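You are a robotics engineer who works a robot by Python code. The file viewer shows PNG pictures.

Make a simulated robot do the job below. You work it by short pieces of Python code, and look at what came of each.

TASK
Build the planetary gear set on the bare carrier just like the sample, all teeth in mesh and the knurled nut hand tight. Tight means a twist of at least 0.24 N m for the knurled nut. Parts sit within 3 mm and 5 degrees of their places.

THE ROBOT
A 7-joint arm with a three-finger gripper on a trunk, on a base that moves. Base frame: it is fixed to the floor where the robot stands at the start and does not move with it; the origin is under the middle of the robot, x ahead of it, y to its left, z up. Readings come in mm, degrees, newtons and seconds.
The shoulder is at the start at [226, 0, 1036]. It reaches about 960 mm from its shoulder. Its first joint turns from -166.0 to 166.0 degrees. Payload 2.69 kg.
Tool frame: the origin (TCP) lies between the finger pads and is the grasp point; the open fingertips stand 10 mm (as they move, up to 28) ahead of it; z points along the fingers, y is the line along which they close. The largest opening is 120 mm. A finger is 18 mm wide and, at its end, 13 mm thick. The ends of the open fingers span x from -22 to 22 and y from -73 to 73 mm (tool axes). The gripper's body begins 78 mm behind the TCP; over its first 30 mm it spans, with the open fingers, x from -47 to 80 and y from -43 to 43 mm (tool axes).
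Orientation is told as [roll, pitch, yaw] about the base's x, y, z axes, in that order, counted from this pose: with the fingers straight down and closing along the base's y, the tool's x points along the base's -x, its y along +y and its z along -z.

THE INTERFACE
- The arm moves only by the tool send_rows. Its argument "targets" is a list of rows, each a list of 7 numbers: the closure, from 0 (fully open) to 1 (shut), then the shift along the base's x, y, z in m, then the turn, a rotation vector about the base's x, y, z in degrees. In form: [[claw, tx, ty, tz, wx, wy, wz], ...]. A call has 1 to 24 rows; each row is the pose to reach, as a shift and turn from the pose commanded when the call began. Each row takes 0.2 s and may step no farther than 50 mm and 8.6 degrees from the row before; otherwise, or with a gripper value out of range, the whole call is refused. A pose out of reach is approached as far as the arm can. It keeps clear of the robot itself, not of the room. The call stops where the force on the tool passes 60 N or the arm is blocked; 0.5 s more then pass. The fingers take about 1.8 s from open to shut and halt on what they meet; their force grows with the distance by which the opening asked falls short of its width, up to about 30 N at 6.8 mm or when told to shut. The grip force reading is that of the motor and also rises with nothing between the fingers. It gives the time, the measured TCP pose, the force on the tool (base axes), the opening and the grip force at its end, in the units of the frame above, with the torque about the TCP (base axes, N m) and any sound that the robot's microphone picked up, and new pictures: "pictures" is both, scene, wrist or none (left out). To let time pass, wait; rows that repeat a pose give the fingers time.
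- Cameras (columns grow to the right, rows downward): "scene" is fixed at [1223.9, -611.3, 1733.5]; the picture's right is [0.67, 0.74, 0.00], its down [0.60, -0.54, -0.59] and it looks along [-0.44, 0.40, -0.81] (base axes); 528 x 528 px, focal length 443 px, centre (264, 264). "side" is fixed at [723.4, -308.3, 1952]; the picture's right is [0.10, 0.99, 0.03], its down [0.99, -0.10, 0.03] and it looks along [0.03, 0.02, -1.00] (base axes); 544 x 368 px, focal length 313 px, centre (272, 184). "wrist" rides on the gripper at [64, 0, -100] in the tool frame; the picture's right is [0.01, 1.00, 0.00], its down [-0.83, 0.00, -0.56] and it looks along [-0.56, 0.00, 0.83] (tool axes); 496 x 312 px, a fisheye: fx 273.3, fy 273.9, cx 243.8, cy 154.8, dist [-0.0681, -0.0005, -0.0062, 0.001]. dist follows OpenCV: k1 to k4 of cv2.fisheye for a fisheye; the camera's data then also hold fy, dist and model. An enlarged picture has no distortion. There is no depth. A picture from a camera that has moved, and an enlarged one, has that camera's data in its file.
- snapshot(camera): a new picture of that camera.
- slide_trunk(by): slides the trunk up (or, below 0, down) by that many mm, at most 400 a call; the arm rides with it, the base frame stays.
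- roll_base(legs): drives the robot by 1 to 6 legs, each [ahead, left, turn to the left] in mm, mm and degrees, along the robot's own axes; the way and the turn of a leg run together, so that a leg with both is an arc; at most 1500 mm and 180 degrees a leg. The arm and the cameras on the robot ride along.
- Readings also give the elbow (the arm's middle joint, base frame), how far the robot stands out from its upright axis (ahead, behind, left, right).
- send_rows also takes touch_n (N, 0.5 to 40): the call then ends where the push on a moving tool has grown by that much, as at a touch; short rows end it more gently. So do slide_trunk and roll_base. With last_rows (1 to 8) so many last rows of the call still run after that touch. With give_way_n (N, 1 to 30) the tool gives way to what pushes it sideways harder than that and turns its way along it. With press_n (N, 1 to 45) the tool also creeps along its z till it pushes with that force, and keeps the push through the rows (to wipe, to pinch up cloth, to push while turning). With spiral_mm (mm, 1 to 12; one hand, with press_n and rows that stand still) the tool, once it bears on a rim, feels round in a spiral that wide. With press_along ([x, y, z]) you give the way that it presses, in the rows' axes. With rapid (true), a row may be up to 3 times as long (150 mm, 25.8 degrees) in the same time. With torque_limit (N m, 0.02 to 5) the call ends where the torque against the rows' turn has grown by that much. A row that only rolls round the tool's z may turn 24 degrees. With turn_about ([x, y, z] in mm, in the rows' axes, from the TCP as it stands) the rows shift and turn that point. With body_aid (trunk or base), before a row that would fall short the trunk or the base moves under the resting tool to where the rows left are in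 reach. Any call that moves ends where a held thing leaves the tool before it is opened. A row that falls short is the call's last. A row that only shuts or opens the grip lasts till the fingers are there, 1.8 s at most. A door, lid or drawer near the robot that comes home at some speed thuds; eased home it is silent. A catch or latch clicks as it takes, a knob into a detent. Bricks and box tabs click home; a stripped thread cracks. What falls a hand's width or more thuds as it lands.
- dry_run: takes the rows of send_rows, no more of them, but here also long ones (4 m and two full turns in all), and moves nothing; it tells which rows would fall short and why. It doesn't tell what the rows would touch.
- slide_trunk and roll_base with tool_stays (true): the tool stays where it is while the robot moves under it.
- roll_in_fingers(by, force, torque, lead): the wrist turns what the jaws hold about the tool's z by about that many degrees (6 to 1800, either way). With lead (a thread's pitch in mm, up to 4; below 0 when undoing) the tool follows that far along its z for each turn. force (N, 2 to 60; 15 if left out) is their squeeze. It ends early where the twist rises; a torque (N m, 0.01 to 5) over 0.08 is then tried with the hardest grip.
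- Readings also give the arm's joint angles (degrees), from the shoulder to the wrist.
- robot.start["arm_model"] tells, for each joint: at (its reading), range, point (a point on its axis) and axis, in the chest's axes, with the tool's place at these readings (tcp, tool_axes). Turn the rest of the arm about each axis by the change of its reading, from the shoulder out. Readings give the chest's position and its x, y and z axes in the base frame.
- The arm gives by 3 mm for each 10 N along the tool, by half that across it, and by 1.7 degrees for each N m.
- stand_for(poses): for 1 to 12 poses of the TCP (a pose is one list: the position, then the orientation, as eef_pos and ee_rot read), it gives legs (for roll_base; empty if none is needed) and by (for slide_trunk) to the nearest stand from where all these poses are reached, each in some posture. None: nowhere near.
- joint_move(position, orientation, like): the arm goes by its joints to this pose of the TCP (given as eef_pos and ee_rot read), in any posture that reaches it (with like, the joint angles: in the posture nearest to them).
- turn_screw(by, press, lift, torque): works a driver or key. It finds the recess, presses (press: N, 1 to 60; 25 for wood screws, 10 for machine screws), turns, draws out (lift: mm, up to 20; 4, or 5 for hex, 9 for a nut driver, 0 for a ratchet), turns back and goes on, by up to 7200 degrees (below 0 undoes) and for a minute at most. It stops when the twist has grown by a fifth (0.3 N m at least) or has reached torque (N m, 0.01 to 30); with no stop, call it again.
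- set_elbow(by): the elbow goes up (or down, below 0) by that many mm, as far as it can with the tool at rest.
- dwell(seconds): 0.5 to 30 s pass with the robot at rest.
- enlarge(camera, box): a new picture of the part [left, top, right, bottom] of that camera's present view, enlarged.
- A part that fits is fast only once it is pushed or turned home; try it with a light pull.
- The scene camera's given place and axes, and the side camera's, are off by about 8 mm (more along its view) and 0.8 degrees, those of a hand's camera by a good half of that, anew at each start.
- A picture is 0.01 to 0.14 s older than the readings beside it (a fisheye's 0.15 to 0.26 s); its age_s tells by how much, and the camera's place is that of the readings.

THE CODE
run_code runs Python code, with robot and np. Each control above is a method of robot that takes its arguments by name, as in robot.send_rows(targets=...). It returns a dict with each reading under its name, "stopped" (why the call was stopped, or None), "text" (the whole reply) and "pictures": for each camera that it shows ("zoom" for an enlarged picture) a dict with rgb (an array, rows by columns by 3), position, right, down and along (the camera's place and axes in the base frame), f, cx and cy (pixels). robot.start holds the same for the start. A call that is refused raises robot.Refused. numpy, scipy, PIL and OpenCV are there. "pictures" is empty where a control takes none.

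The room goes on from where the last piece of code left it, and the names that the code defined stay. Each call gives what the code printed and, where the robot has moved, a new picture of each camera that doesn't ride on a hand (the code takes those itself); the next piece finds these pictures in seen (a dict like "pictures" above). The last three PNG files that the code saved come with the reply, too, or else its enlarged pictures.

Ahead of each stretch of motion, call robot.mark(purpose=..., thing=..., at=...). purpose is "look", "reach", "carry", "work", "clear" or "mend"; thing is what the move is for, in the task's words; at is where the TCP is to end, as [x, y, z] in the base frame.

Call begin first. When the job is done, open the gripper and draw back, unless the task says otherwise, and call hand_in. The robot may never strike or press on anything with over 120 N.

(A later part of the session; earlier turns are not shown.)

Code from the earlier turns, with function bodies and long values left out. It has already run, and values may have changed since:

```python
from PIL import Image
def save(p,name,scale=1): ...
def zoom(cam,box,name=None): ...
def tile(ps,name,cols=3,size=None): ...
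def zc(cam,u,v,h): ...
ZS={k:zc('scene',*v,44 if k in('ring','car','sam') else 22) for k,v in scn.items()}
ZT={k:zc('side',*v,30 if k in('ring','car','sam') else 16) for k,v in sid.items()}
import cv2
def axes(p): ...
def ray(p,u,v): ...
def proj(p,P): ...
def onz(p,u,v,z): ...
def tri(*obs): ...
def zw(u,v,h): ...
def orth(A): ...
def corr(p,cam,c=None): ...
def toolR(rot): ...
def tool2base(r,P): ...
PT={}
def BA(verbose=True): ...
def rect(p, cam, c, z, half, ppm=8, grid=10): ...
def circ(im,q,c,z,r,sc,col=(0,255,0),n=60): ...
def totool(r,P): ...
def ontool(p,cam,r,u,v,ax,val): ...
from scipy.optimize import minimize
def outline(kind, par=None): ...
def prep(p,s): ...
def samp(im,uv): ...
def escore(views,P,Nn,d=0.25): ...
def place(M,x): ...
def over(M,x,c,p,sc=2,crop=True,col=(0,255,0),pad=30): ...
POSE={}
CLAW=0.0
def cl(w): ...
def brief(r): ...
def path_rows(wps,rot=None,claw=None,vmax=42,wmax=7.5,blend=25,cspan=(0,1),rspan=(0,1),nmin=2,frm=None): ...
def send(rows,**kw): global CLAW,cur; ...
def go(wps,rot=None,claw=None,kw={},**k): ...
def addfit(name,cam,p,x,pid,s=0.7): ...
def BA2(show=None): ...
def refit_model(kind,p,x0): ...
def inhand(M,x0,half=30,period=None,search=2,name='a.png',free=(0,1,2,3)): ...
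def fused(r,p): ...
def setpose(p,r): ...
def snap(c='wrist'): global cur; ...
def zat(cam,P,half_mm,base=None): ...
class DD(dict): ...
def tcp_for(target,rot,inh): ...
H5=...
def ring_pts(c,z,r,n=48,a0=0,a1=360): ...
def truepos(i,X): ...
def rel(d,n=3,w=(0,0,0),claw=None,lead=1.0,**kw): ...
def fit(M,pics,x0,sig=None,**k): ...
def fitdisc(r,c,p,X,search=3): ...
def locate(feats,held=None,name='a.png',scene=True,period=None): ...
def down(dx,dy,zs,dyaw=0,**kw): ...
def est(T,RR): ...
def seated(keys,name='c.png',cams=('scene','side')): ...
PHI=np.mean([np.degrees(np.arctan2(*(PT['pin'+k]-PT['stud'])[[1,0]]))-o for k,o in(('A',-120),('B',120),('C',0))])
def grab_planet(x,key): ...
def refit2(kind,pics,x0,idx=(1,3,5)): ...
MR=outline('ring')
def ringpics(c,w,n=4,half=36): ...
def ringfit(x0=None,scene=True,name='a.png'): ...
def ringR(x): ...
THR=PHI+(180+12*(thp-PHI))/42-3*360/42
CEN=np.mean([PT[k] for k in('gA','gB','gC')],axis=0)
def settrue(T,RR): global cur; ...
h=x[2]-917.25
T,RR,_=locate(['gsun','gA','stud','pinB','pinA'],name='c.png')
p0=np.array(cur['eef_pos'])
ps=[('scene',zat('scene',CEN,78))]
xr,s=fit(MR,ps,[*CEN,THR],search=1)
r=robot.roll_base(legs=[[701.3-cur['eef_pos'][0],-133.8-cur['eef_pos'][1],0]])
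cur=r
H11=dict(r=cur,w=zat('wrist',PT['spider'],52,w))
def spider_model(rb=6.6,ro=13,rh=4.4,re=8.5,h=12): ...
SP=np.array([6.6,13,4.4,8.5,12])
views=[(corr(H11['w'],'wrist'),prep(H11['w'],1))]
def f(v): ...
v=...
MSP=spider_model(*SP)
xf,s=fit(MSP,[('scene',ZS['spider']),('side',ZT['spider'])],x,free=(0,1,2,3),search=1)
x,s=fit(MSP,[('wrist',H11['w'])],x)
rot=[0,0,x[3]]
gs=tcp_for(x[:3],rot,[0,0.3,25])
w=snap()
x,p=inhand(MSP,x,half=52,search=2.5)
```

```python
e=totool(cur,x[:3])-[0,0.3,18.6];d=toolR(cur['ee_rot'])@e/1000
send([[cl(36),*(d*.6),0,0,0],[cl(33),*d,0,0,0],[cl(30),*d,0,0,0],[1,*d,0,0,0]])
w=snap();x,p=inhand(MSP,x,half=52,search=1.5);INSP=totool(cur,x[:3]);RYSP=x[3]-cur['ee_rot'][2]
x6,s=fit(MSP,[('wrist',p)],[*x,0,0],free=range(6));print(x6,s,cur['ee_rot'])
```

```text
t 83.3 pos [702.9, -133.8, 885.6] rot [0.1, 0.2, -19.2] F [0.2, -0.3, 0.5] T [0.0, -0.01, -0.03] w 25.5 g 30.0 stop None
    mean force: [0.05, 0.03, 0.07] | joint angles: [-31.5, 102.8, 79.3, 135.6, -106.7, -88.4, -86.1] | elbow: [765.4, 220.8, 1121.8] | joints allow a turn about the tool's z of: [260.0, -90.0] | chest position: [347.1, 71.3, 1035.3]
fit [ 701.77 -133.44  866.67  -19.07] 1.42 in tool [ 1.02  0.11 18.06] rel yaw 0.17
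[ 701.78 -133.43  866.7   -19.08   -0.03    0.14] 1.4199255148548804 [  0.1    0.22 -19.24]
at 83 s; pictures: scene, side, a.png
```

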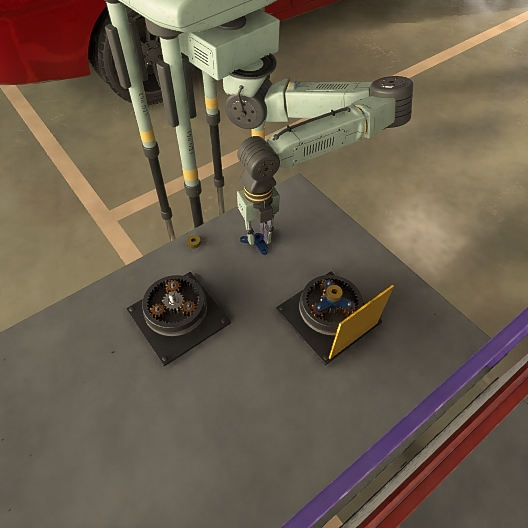

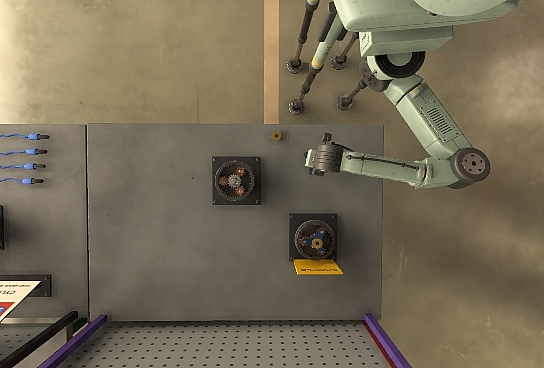

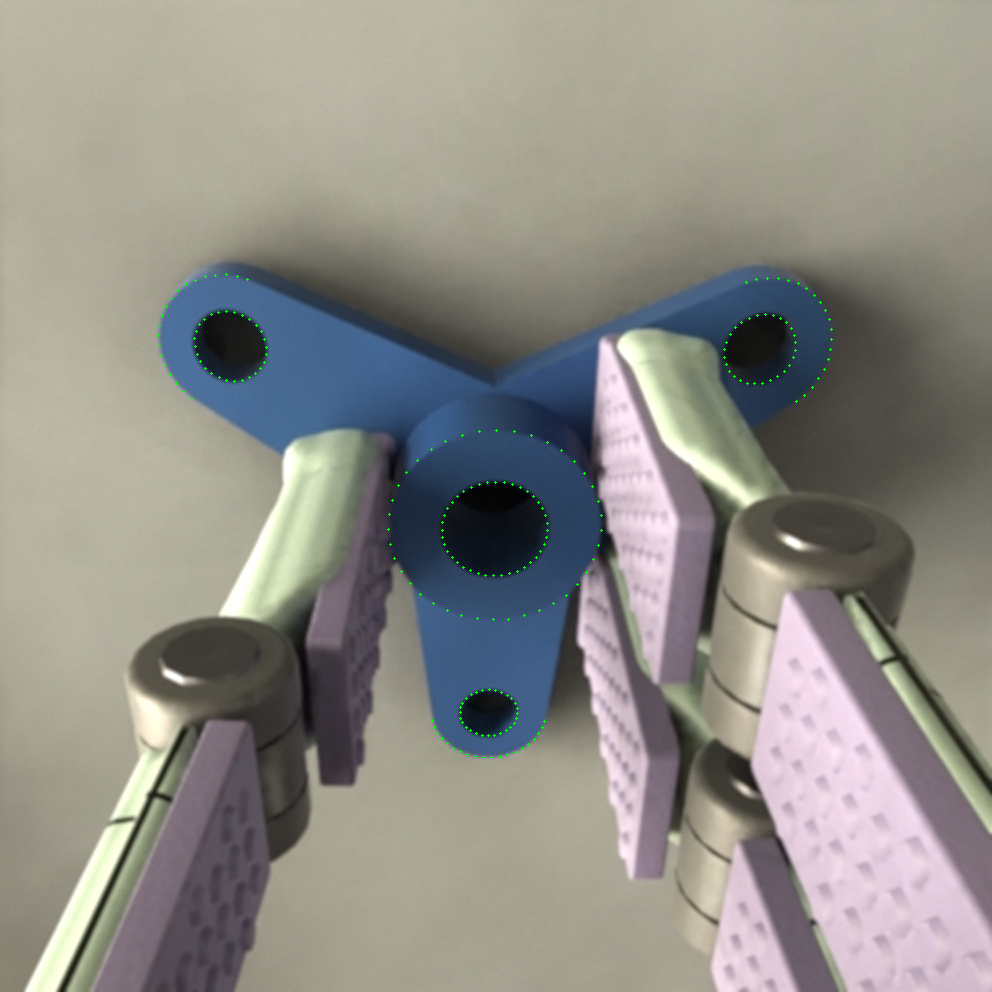

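```python
seated(['gsun','gA','gB','gC'])
for k in('gA','gB','gC','gsun'): PT[k]=POSE[k][:3].copy()
rot=[0,0,PHI-RYSP];g=tcp_for([*PT['stud'][:2],943.3+6+18],rot,INSP);p0=np.array(cur['eef_pos'])
rows=path_rows([[p0[0],p0[1],955],[g[0],g[1],1008],g],rot,rspan=(.1,.8),blend=14,vmax=38);d=robot.dry_run(targets=rows.tolist());print(len(rows),d['text']);assert 'every row is in reach' in d['text']
robot.mark(purpose='carry',thing='blue spider plate',at=[g[0],g[1],954])
send(rows)
w=snap();save(w,'b.png',2)
def spfit(scene=True):
    w=snap();x0=[*tool2base(cur,INSP),cur['ee_rot'][2]+RYSP,0,0]
    ps=[('wrist',zat('wrist',x0[:3],50,w))]
    x,s=fit(MSP,ps,x0,free=range(6),search=1);print('spider wrist',x,round(s,2),'in tool',totool(cur,x[:3]),'err',x[:3]-PT['stud'],x[3]-PHI)
    ps.append(('scene',zat('scene',x0[:3],55)))
    y,s=fit(MSP,ps[1:],x,search=1);print('spider scene',y,round(s,2),'err',y[:3]-PT['stud'],y[3]-PHI)
    tile([over(MSP,x,*ps[0],crop=False),over(MSP,y,*ps[1],crop=False)],'a.png',cols=2,size=780)
    return x,y
x,y=spfit()
```

```text
gsun [ 739.71 -412.2   917.24    4.93] 1.73
gA [ 735.79 -449.2   917.28    6.28] 1.64
gB [ 709.1  -390.01  917.26    9.06] 1.63
gC [ 773.79 -396.95  917.28    8.37] 1.6
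13 every row is in reach
t 86.2 pos [740.5, -409.7, 984.9] rot [0.2, -0.3, 23.9] F [-0.6, 0.8, -1.7] T [-0.01, -0.01, 0.03] w 25.5 g 29.9 stop None
    joint angles: [15.4, 111.2, 86.3, 81.2, -110.3, -96.8, -122.8] | elbow: [760.9, -56.1, 1168.6] | joints allow a turn about the tool's z of: [290.0, -50.0] | chest position: [347.2, 71.2, 1035.6]
spider wrist [ 739.29 -410.54  967.11   23.89   -0.97   -0.6 ] 1.24 in tool [ 1.26  0.38 17.79] err [-0.43  1.56 23.79] -0.19483367556959053
spider scene [ 739.57 -411.76  967.11   24.6    -0.97   -0.6 ] 1.1 err [-0.15  0.35 23.79] 0.5162006473602787
at 86 s; pictures: scene, side, c.png, b.png, a.png
```

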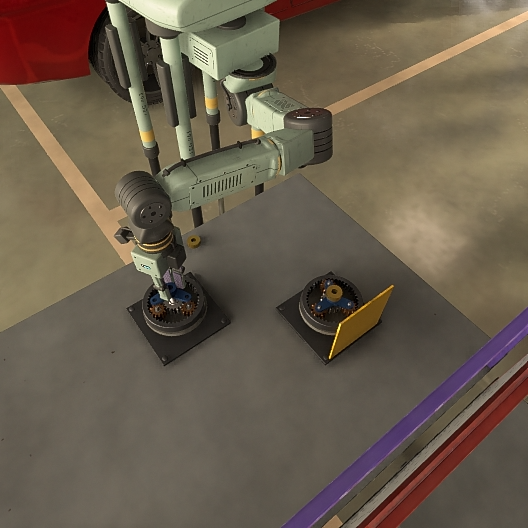

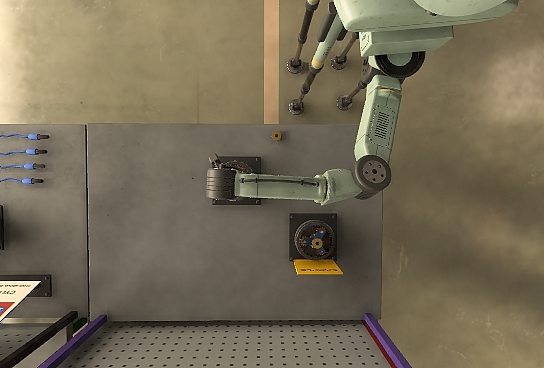

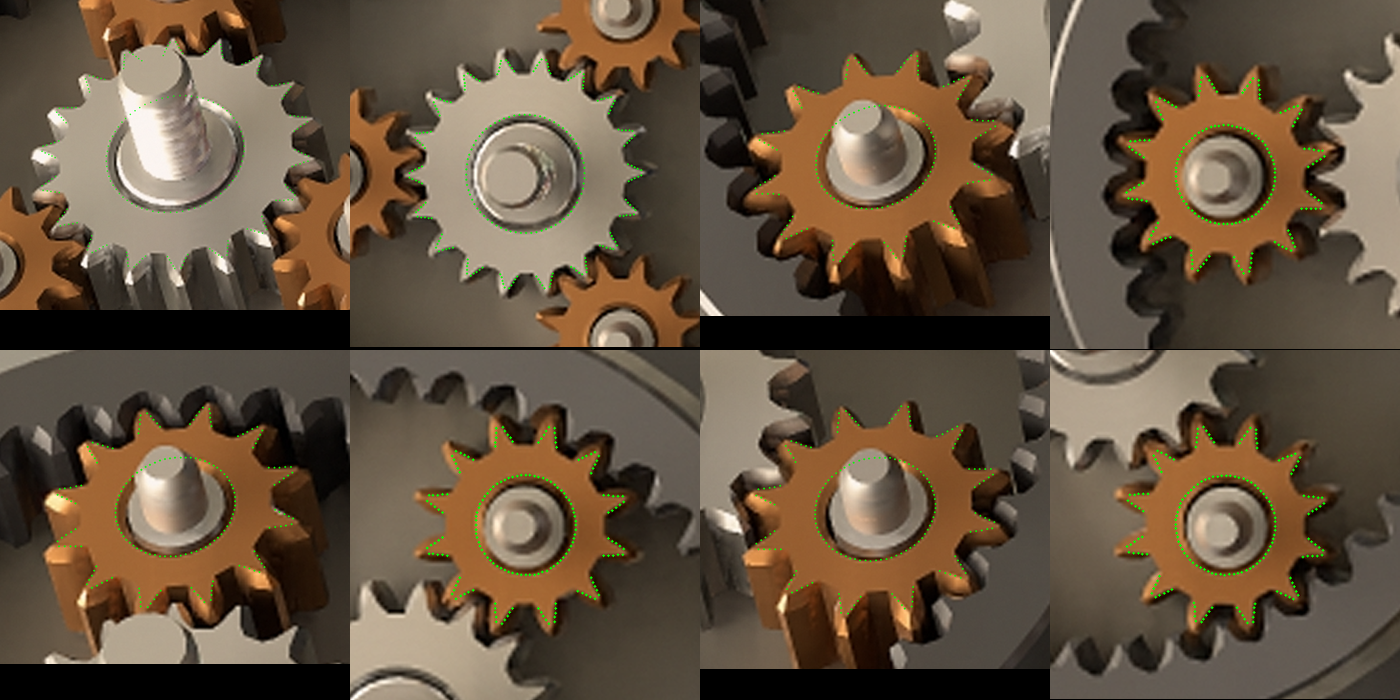

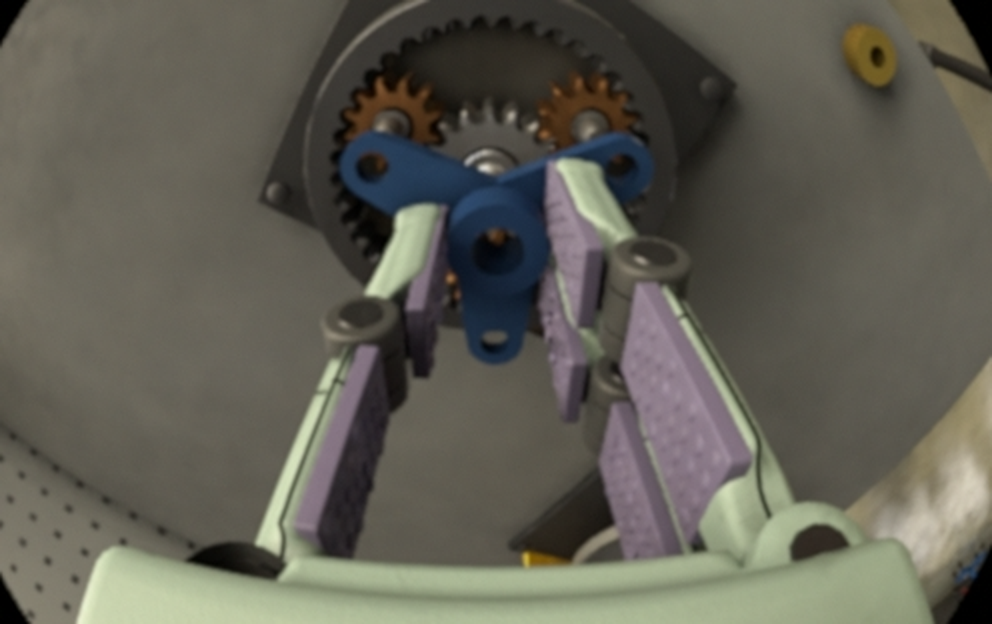

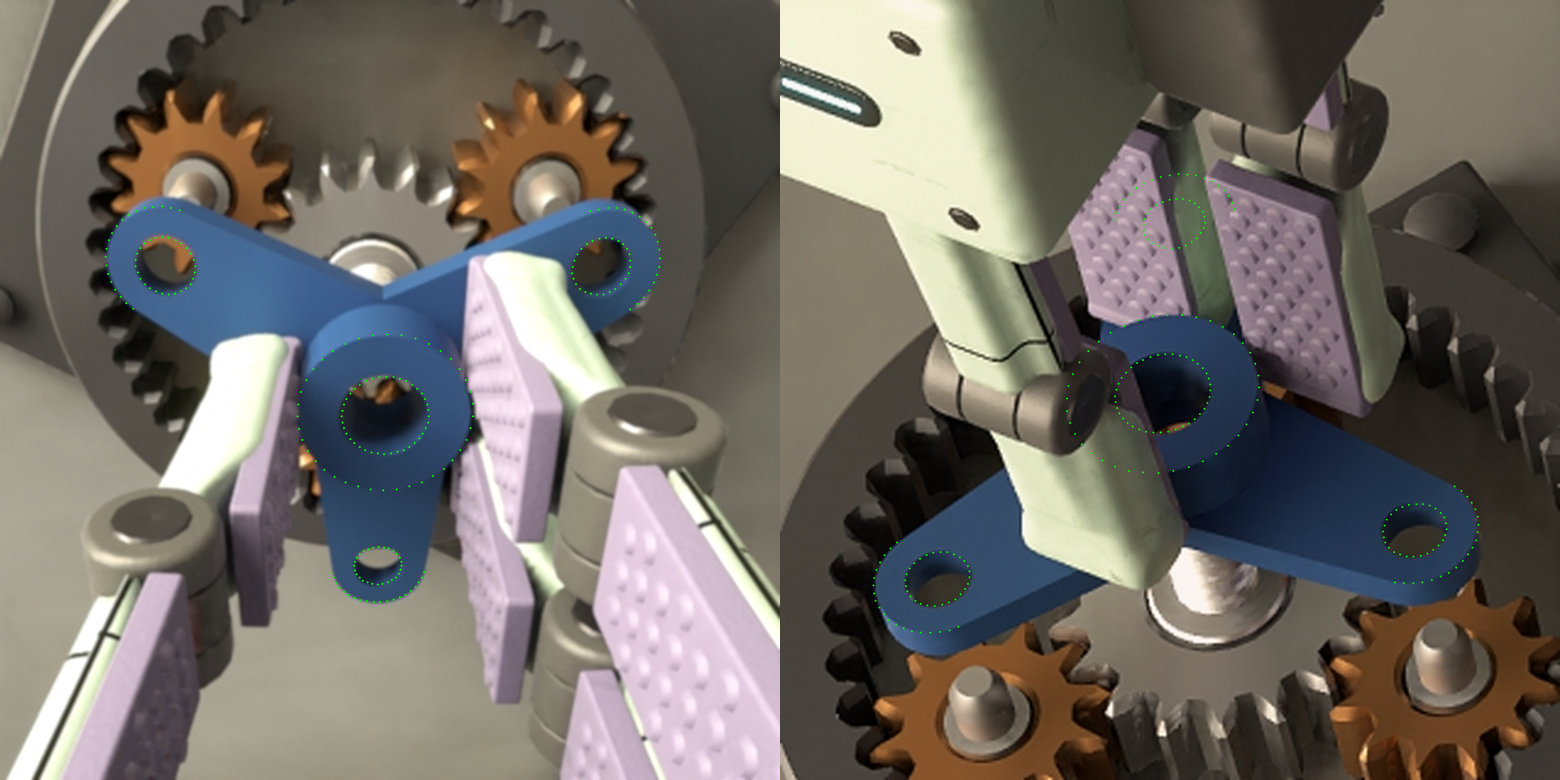

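```python
T,RR,_=locate(['gA','gB'],name='c.png');settrue(T,RR)
x,y=spfit()
w=snap();ps=[('wrist',zat('wrist',x[:3],50,w)),('scene',zat('scene',x[:3],55))]
z,s=fit(MSP,ps,x,free=range(6));print(z,s,z[:3]-PT['stud'],totool(cur,z[:3]))
print('bottom',place((np.array([[0,0,-18.]]),np.zeros((1,3))),z)[0][0]-PT['stud'])
```

```text
gA [-0.28  0.13] 5.9 1.3
gB [ 0.08 -0.44] 9.0 1.22
pose err [-0.05  0.08  0.57 -0.    0.    0.01] res [-0.93  0.31  1.   -0.11]
spider wrist [ 739.24 -410.47  967.68   23.89   -0.98   -0.62] 1.26 in tool [ 1.26  0.38 17.79] err [-0.49  1.64 24.36] -0.1886099431756314
spider scene [ 739.87 -411.97  967.68   24.77   -0.98   -0.62] 1.11 err [ 0.14  0.14 24.36] 0.6906788746967365
[ 739.39 -411.54  966.95   23.54    0.67   -0.94] 1.0043177731485335 [-0.34  0.57 23.63] [ 1.56 -0.66 18.52]
bottom [-0.04  0.78  5.63]
at 86 s; pictures: c.png, a.png
```

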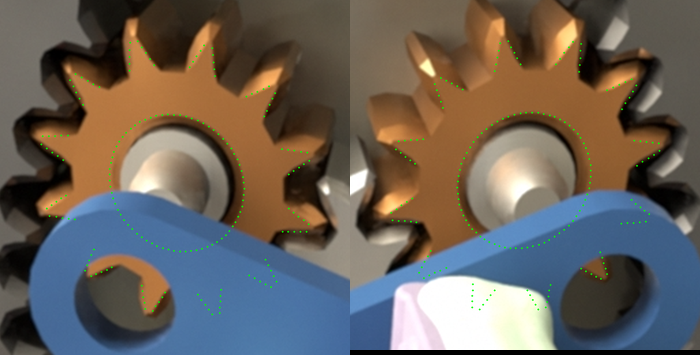

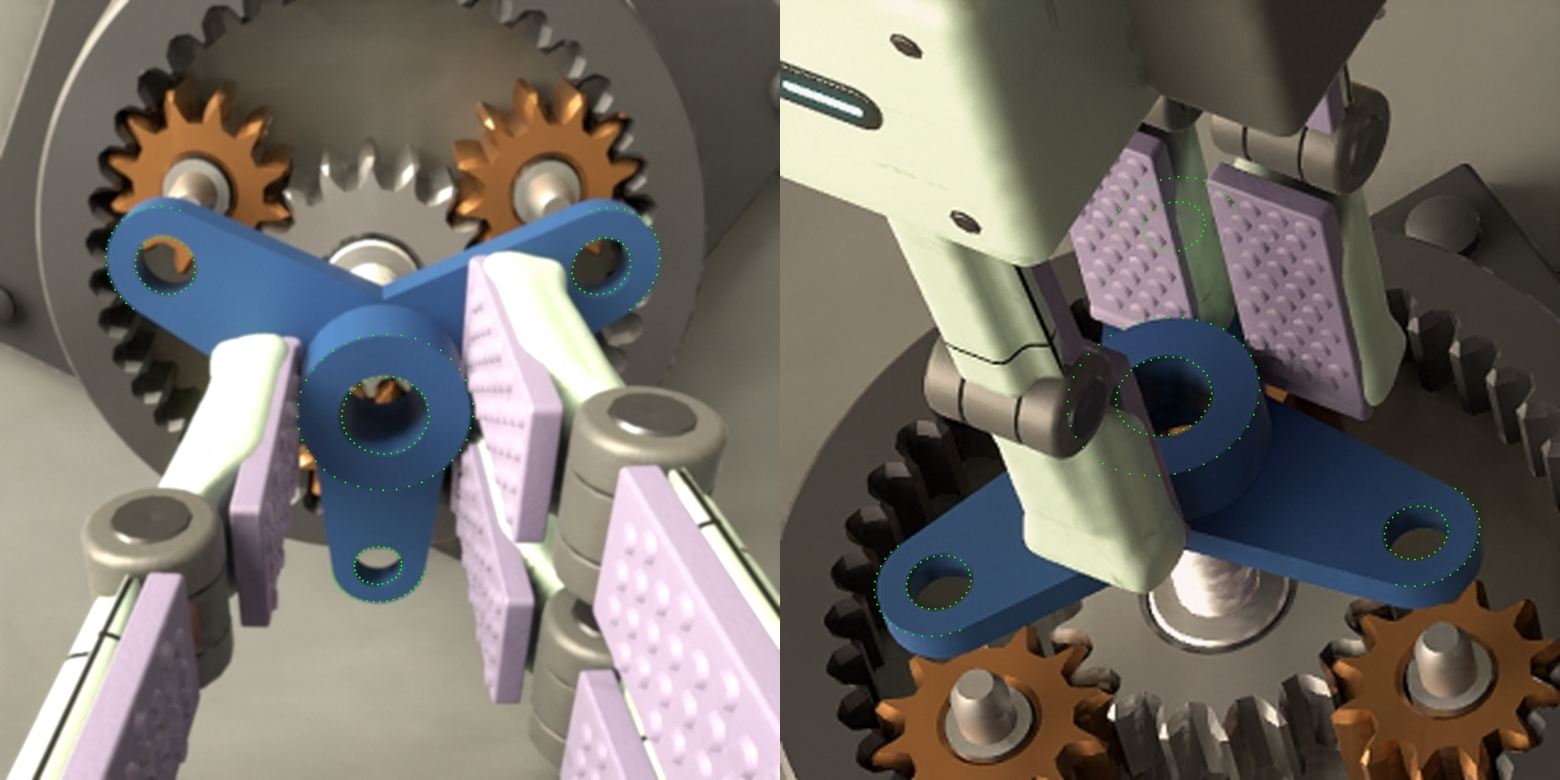

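```python
ta=(tool2base(cur,INSP+[0,0,18])-cur['eef_pos']).tolist()
send([[CLAW,0.0003,-0.0009,-zz/1000,0,0.4,0.15] for zz in(2,4,6,8,11,14.5,18)],touch_n=6,turn_about=ta)
T,RR,_=locate(['gA','gB'],name='c.png');settrue(T,RR)
x,y=spfit()
```

```text
t 88.0 pos [738.6, -412.9, 967.7] rot [-0.2, 0.2, 24.0] F [2.5, 2.3, -0.2] T [0.06, -0.05, 0.04] w 25.5 g 29.9 stop None
    joint angles: [15.1, 109.5, 86.9, 82.5, -109.1, -95.3, -123.3] | elbow: [762.4, -53.8, 1158.1] | joints allow a turn about the tool's z of: [290.0, -50.0] | chest position: [347.2, 71.4, 1035.6]
gA [-0.19 -0.58] 6.1 1.1
gB [-0.41 -0.34] 9.1 1.1
pose err [ 0.34  0.45 -0.19  0.01 -0.01 -0.01] res [ 0.59 -0.1  -0.43  0.3 ]
spider wrist [ 738.85 -413.    949.84   23.79   -0.69    0.21] 1.26 in tool [ 1.19  0.13 17.49] err [-0.87 -0.89  6.52] -0.2929053128879531
spider scene [ 740.08 -413.21  949.84   24.56   -0.69    0.21] 1.12 err [ 0.36 -1.1   6.52] 0.48298674883330506
at 88 s; pictures: scene, side, c.png, a.png
```

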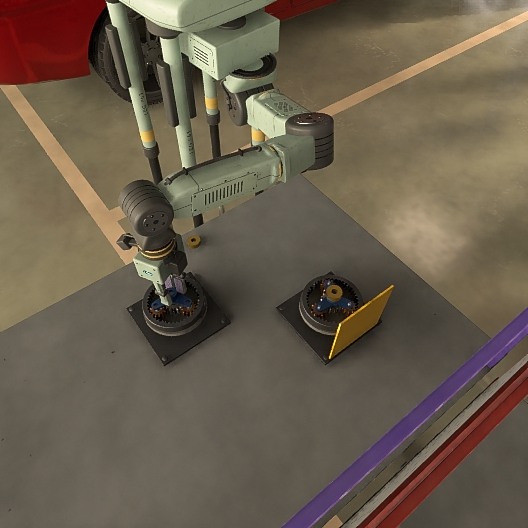

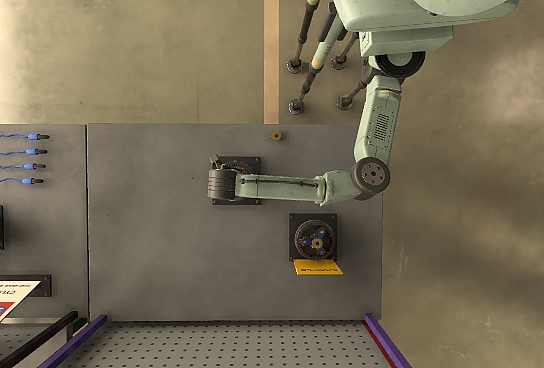

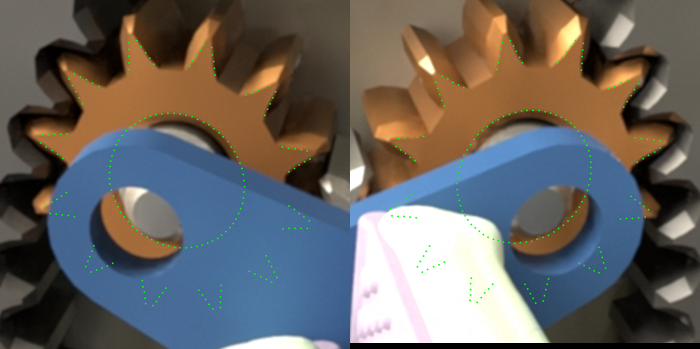

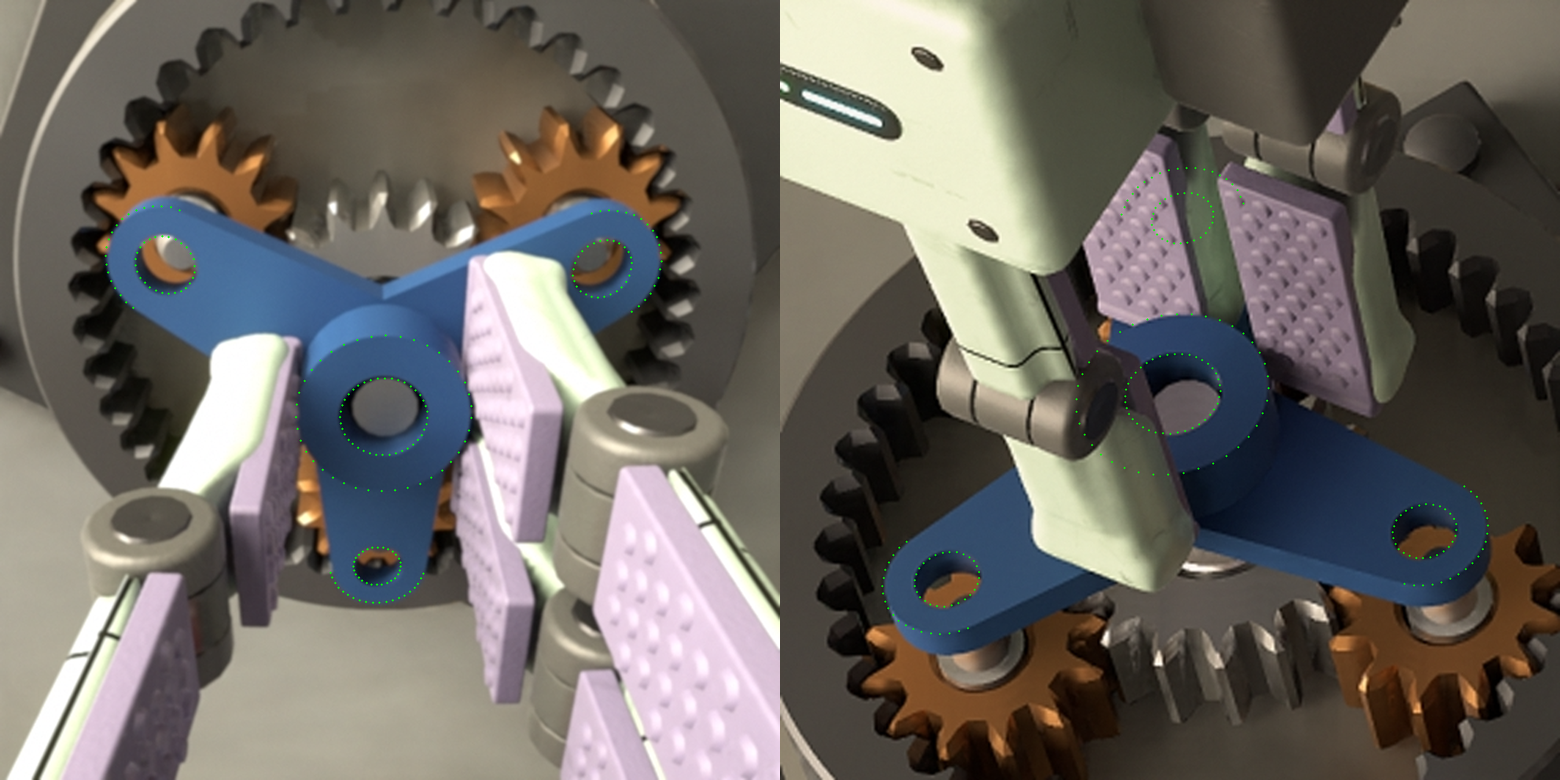

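```python
down(0.6,0.7,[2,4,6,8,10,12,13.5,15,16.5,18],touch_n=8)
T,RR,_=locate(['pinA','pinB','stud'],name='c.png');settrue(T,RR)
x,y=spfit()
ps=[('scene',ZS['sam']),('side',ZT['sam'])]
MA_=(MSP[0][80:],MSP[1][80:]);xs,s=fit(MA_,ps,[966.3,-163.8,936,PHI],free=(0,1,2,3),search=1.5);print('sample spider',xs,s)
MN=tuple(np.vstack(a) for a in zip(ring_pts([0,0],0,6.3,48),ring_pts([0,0],0,16,64)))
xn,s=fit(MN,ps,[*PT['snut'],0],free=(0,1,2),search=1);print('sample nut',xn,s)
xn0,s=fit(MN,[('scene',ZS['nut']),('side',ZT['nut'])],[*PT['nut'],0],free=(0,1,2),search=1);print('nut',xn0,s)
tile([over(MN,xn,*ps[0],sc=4,pad=150),over(MA_,xs,*ps[0],sc=3)],'b.png',cols=2,size=700)
```

```text
t 90.6 pos [740.3, -410.7, 955.1] rot [-0.1, 0.3, 23.8] F [-0.5, -0.2, -0.4] T [0.06, 0.0, 0.01] w 25.5 g 29.5 stop stopped in row 10: the force on the tool changed by as much as was asked; the commanded pose now lies on the row's line, as far along as the tool got
    joint angles: [14.6, 109.2, 88.0, 83.4, -109.0, -93.9, -123.4] | elbow: [765.4, -49.6, 1155.9] | joints allow a turn about the tool's z of: [290.0, -50.0] | chest position: [348.1, 70.3, 1034.4] | stopped in row 10: the force on the tool changed by as much as was asked; the commanded pose now lies on the row's line, as far along as the tool got
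pinA [0.44 0.4 ] 0.0 1.97
pinB [0.07 1.17] 0.0 2.13
stud [0.63 1.1 ] 0.0 1.84
pose err [ 0.11 -0.64 -1.25  0.01 -0.01 -0.01] res [ 0.91  0.23 -0.51  0.34 -0.62 -0.87]
spider wrist [ 739.91 -411.78  935.71   24.19   -0.15    0.24] 1.34 in tool [ 0.82 -0.03 18.08] err [ 0.19  0.33 -7.61] 0.11182316256282832
spider scene [ 739.96 -411.62  935.71   24.12   -0.15    0.24] 1.19 err [ 0.24  0.49 -7.61] 0.04151199127161931
sample spider [ 966.67 -163.01  935.73   24.16] 1.2687941384775554
sample nut [ 966.64 -163.28  950.53    0.  ] 1.5960970388519362
nut [ 597.59 -257.47  860.97    0.  ] 1.6472310596406754
at 91 s; pictures: scene, side, c.png, a.png, b.png
```

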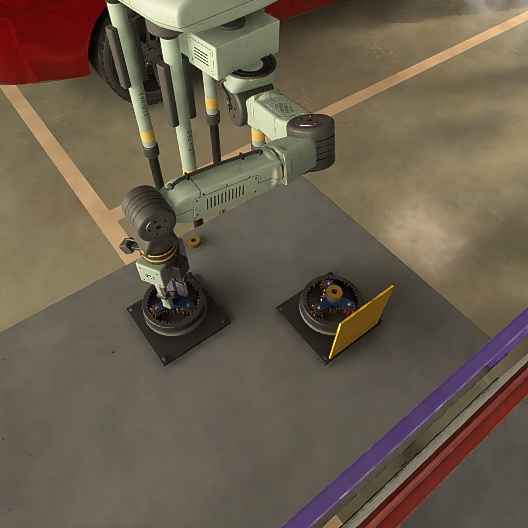

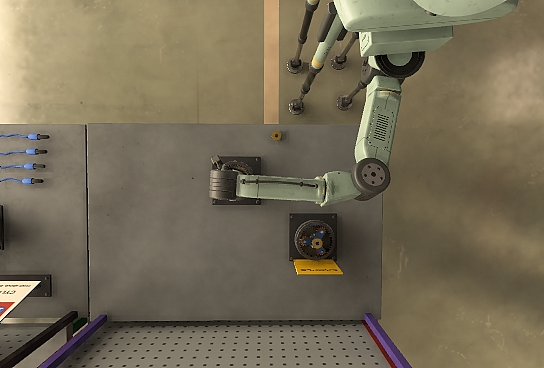

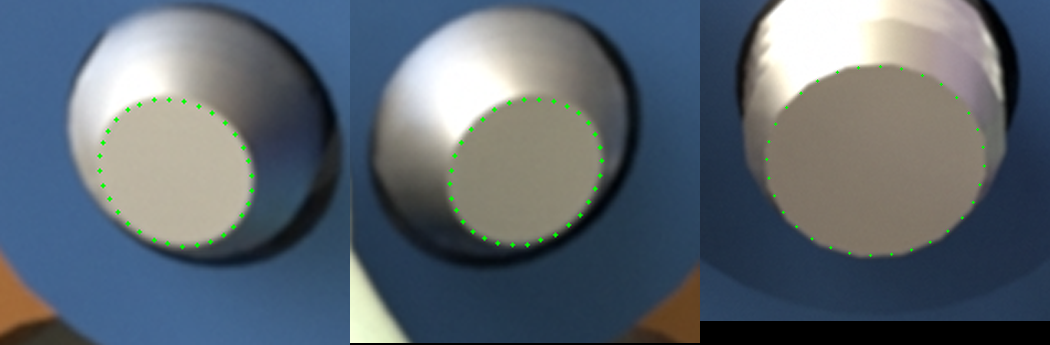

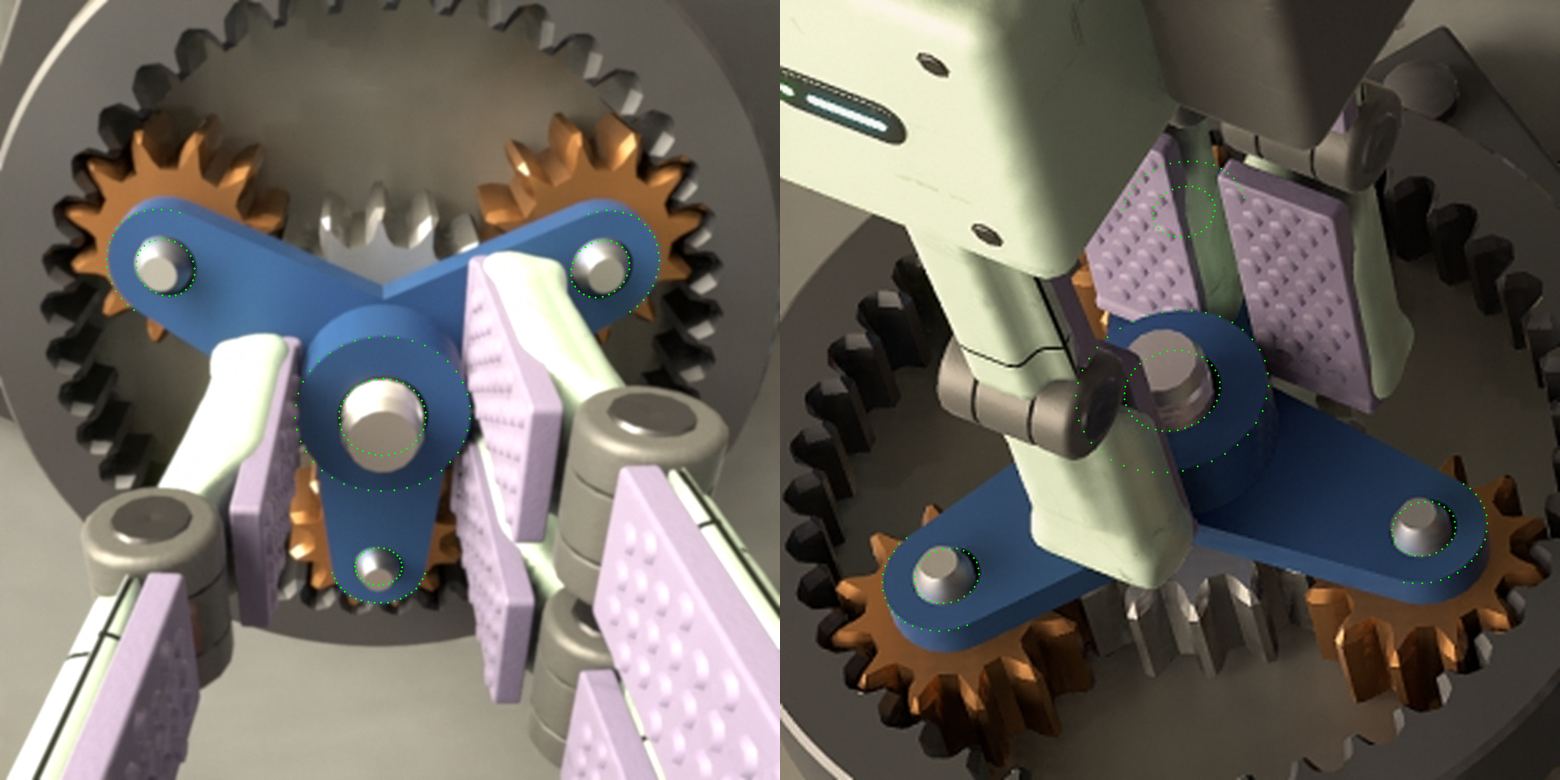

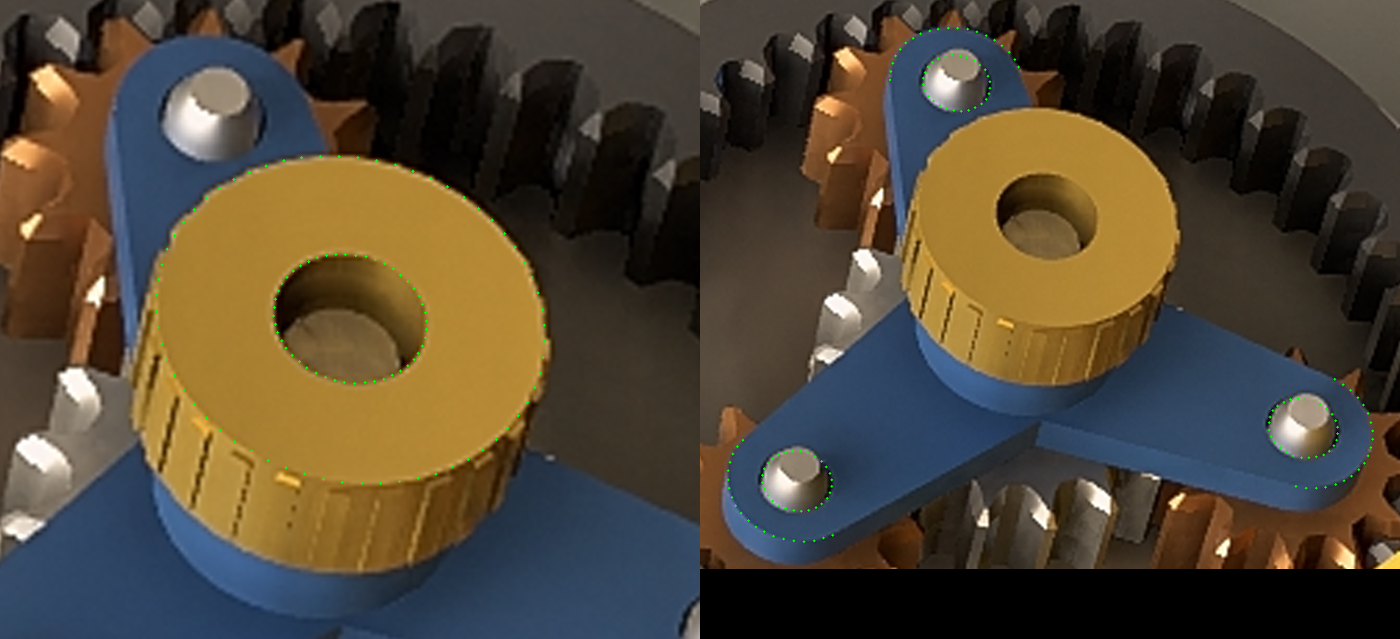

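```python
PT['nut']=np.array([597.6,-257.5,861.2])
E=est(T,RR);p0=E['eef_pos']
rot=[0,0,20];gs=tcp_for(PT['nut'],rot,[0,0.2,16.8])
robot.mark(purpose='clear',thing='blue spider plate',at=[p0[0],p0[1],990])
send([[cl(31),0,0,0,0,0,0]])
rows=path_rows([[p0[0],p0[1],1003],[gs[0],gs[1],965],[gs[0],gs[1],888]],rot,cl(46),cspan=(.15,.6),rspan=(.2,.8),blend=13,frm=E,vmax=38)
d=robot.dry_run(targets=rows.tolist());print(len(rows),d['text']);assert 'every row is in reach' in d['text']
print(rows[:4,1:4]*1000+p0)
robot.mark(purpose='reach',thing='knurled nut',at=gs.tolist())
send(rows)
w=snap();x,p=inhand(MN,[*PT['nut'],0],free=(0,1,2),search=3)
# thread look
q=corr(H5['s'],'scene');zs=np.arange(919,942,.05);a=np.radians(np.linspace(-22-60,-22+60,240))
P=np.stack([np.tile(PT['stud'][0]+6*np.cos(a),(len(zs),1)),np.tile(PT['stud'][1]+6*np.sin(a),(len(zs),1)),np.tile(zs[::-1,None],(1,len(a)))],-1)
def unroll(p,c,a0):
    a=np.radians(np.linspace(a0-70,a0+70,300));P=np.stack([np.tile(PT['stud'][0]+6*np.cos(a),(len(zs),1)),np.tile(PT['stud'][1]+6*np.sin(a),(len(zs),1)),np.tile(zs[::-1,None],(1,len(a)))],-1)
    uv=proj(corr(p,c),P.reshape(-1,3)).reshape(len(zs),-1,2).astype(np.float32)
    return cv2.remap(np.asarray(p['rgb']).astype(np.uint8),uv[...,0],uv[...,1],cv2.INTER_CUBIC)
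tile([unroll(H5['s'],'scene',-22),unroll(H5['st'],'wrist',152)],'b.png',cols=2)
```

```text
t 91.2 pos [740.0, -412.1, 954.9] rot [0.0, 0.2, 24.3] F [0.0, 0.1, 0.3] T [0.0, 0.01, 0.02] w 30.6 g 0.1 stop None
    mean force: [0.21, 0.34, 0.47] | joint angles: [14.8, 109.2, 88.0, 83.3, -109.0, -94.0, -123.7] | elbow: [766.6, -53.3, 1154.3] | joints allow a turn about the tool's z of: [290.0, -50.0] | chest position: [348.1, 70.2, 1034.5]
12 every row is in reach
[[ 740.68 -411.36  961.29]
 [ 740.45 -411.11  982.68]
 [ 730.54 -400.46  999.4 ]
 [ 707.18 -375.37  994.1 ]]
t 94.0 pos [597.7, -257.2, 888.8] rot [0.3, 0.1, 20.7] F [0.1, -0.4, 0.6] T [-0.01, -0.01, -0.02] w 45.6 g 0.0 stop None
    joint angles: [-2.3, 107.0, 82.5, 129.4, -108.1, -85.0, -148.4] | elbow: [791.2, 46.8, 1143.7] | joints allow a turn about the tool's z of: [320.0, -30.0] | chest position: [347.3, 71.3, 1035.5]
fit [ 597.43 -257.57  861.94    0.  ] 1.68 in tool [ 0.68  0.06 26.92] rel yaw -20.64
at 94 s; pictures: scene, side, a.png, b.png
```

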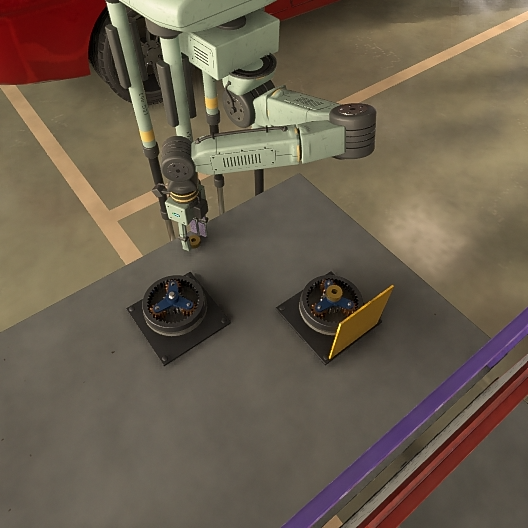

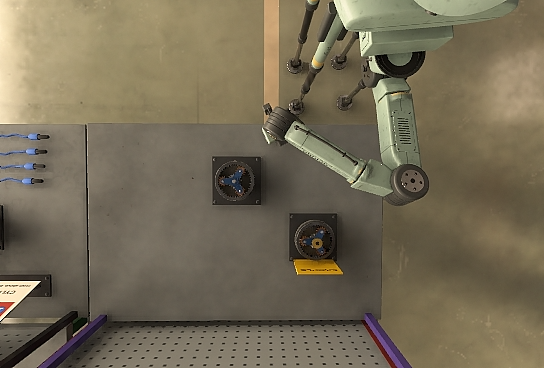

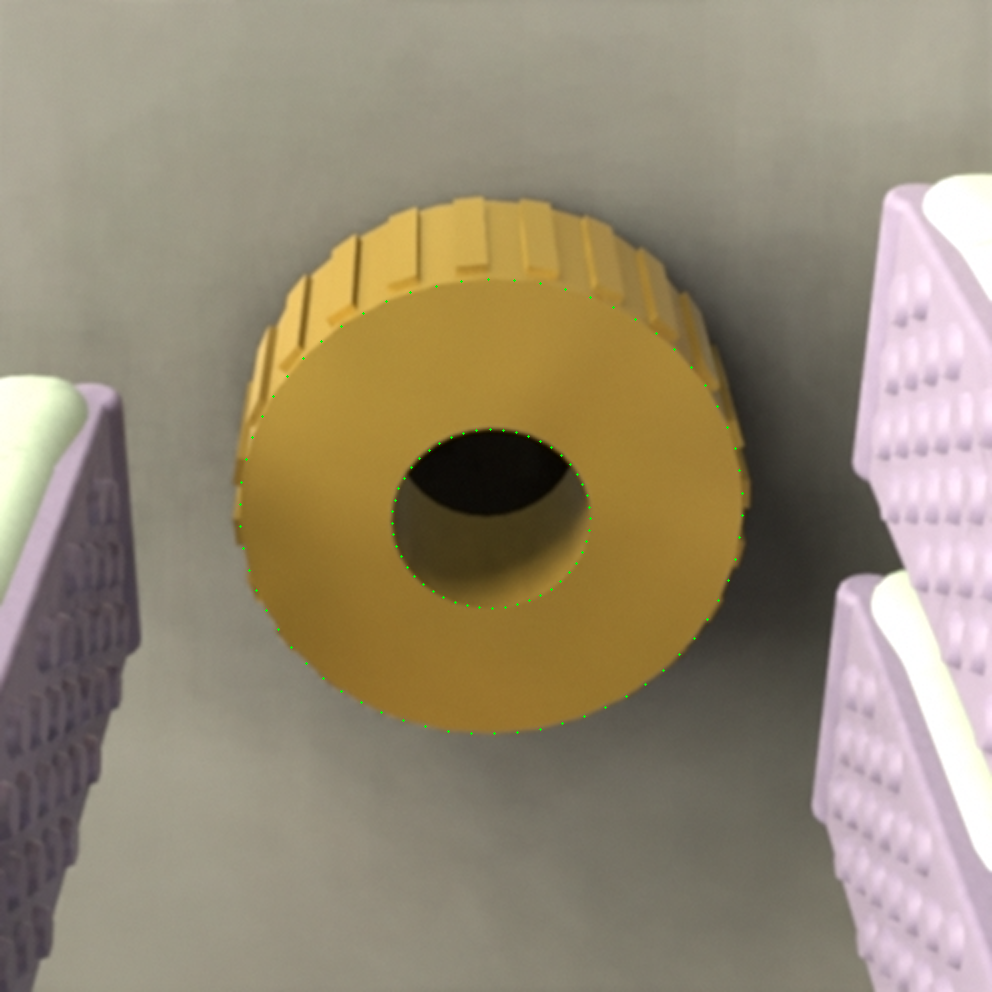

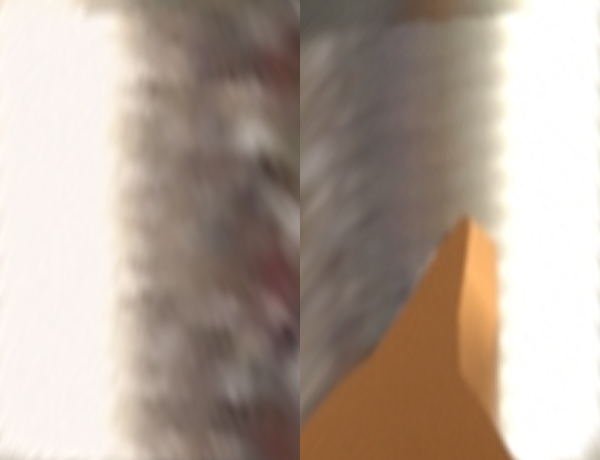

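```python
ps=[(c,zat(c,[*PT['stud'][:2],930],55)) for c in('scene','side')]
xs,s=fit(MA_,ps,[*PT['stud'][:2],935.7,PHI],free=(0,1,2,3),search=1);print('my spider',xs,s);POSE['mysp']=xs
e=totool(cur,x[:3])-[0.2,0.2,16.9];d=toolR(cur['ee_rot'])@e/1000;wv=[-0.2,-0.1,0]
send([[cl(43),*(d*.3),*wv],[cl(40),*(d*.75),*wv],[cl(37),*d,*wv],[1,*d,*wv]])
w=snap();x,p=inhand(MN,[*PT['nut'],0],free=(0,1,2),search=2);INN=totool(cur,x[:3]);print(cur['ee_rot']);RN=toolR(cur['ee_rot']).T@[0,0,1];print(RN*57.3)
```

```text
my spider [ 739.89 -411.82  935.67   24.42] 1.5916953542543855
t 95.6 pos [597.5, -259.1, 879.7] rot [-0.2, -0.2, 20.6] F [-0.3, 0.8, -0.2] T [0.01, -0.01, -0.01] w 31.7 g 29.9 stop None
    joint angles: [-1.9, 106.5, 83.8, 130.0, -106.4, -84.1, -149.1] | elbow: [792.7, 45.6, 1142.9] | joints allow a turn about the tool's z of: [320.0, -30.0] | chest position: [347.3, 71.2, 1035.5]
fit [ 598.29 -258.55  863.03    0.  ] 1.65 in tool [-1.03  0.09 16.18] rel yaw -20.59
[-0.27 -0.11 20.59]
[ -0.11  -0.27 -57.3 ]
at 96 s; pictures: scene, side, a.png
```

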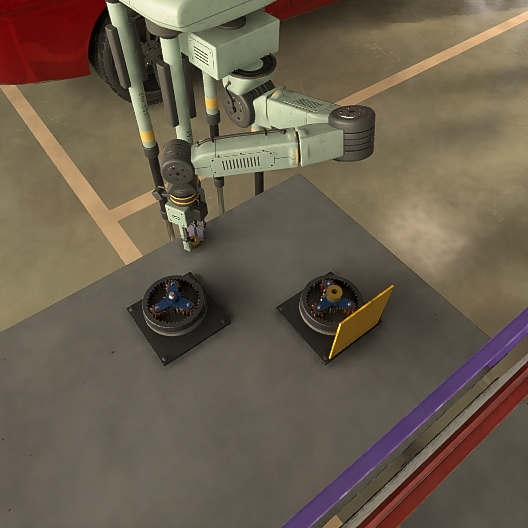

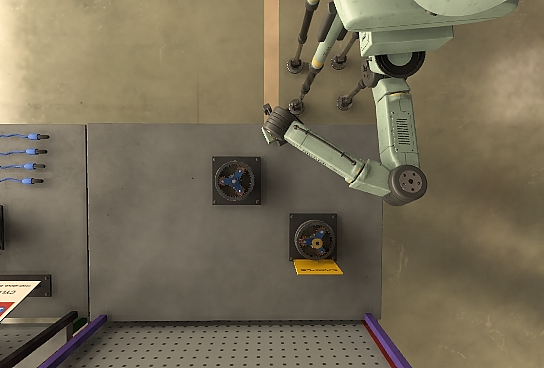

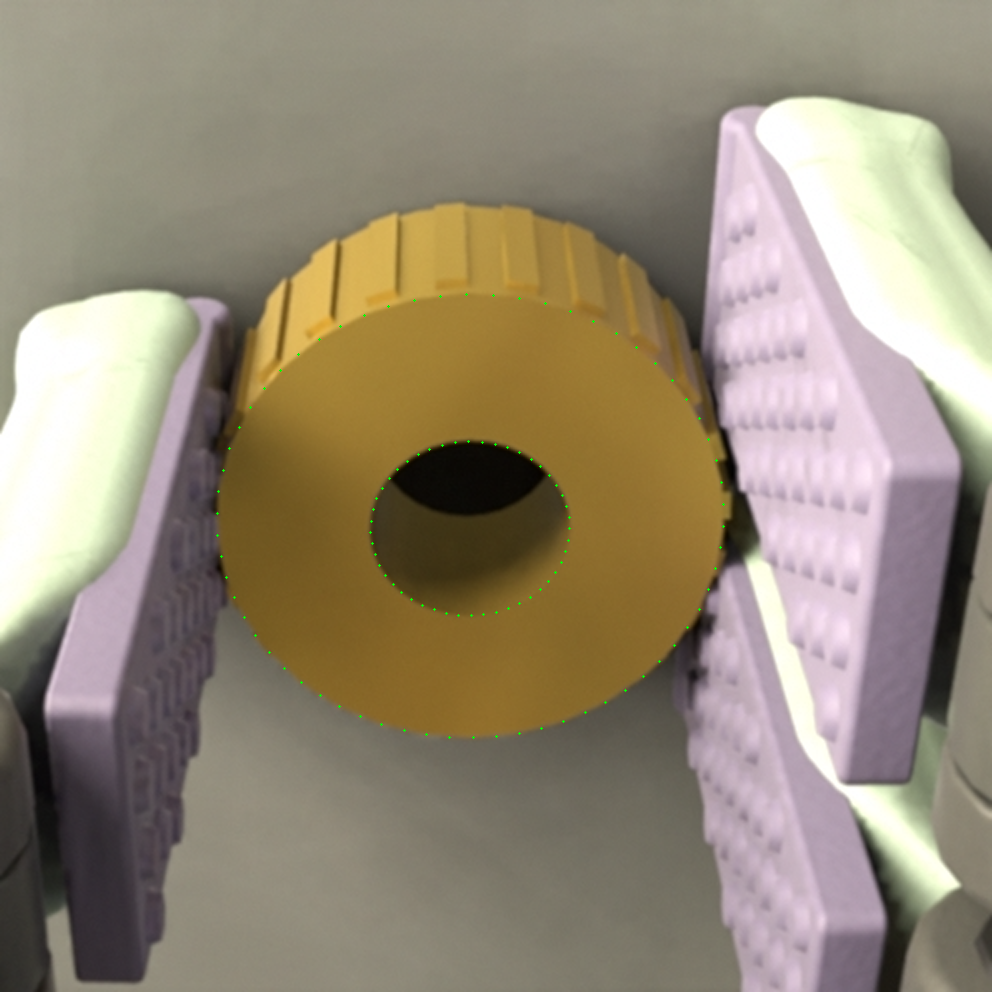

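```python
rot=[-0.1,0,24];g=tcp_for([*PT['stud'][:2],943.3+6+14],rot,INN+[-.2,0,.4]);p0=np.array(cur['eef_pos'])
rows=path_rows([[p0[0],p0[1],960],[g[0],g[1],1002],g],rot,rspan=(.1,.8),blend=13,vmax=36);d=robot.dry_run(targets=rows.tolist());print(len(rows),d['text']);assert 'every row is in reach' in d['text']
robot.mark(purpose='carry',thing='knurled nut',at=[g[0],g[1],973])
send(rows)
w=snap();save(w,'b.png',2)
def nutfit():
    w=snap();x0=[*tool2base(cur,INN),0]
    ps=[('wrist',zat('wrist',x0[:3],28,w)),('scene',zat('scene',x0[:3],40))]
    x,s=fit(MN,ps[:1],x0,free=(0,1,2),search=1);print('nut wrist',x[:3]-PT['stud'],round(s,2),'in tool',totool(cur,x[:3]))
    y,s=fit(MN,ps[1:],x,free=(0,1),search=1.5);print('nut scene',y[:3]-PT['stud'],round(s,2))
    q0,q1=corr(ps[0][1],'wrist'),corr(ps[1][1],'scene');X,e=tri((q0,*proj(q0,x[:3])[0]),(q1,*proj(q1,y[:3])[0]));print('tri',X-PT['stud'],e,totool(cur,X),'top z',X[2])
    tile([over(MN,x,*ps[0],crop=False),over(MN,y,*ps[1],crop=False)],'a.png',cols=2,size=700)
    return X
T,RR,_=locate(['pinA','pinB'],name='c.png');settrue(T,RR);X=nutfit()
```

```text
12 every row is in reach
t 98.4 pos [737.6, -411.1, 978.5] rot [0.1, 0.0, 23.8] F [-0.3, -0.2, -0.8] T [0.0, 0.02, 0.0] w 31.7 g 29.3 stop None
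    joint angles: [15.3, 109.4, 85.1, 82.0, -108.8, -97.4, -123.5] | elbow: [761.9, -54.2, 1156.5] | joints allow a turn about the tool's z of: [290.0, -50.0] | chest position: [347.4, 71.1, 1035.3]
pinA [-1.76 -0.82] 0.0 2.07
pinB [-1.4  -1.94] 0.0 1.93
pose err [ 1.06  1.09  1.68  0.02 -0.01 -0.02] res [-1.24  0.16  1.5   0.81]
nut wrist [-0.09  2.66 20.93] 1.76 in tool [-0.96  0.08 16.04]
nut scene [ 1.37  1.02 20.93] 1.81
tri [ 0.45  2.17 19.65] [0.79, 0.79] [-1.25 -0.59 17.32] top z 962.9760845909407
at 98 s; pictures: scene, side, b.png, c.png, a.png
```

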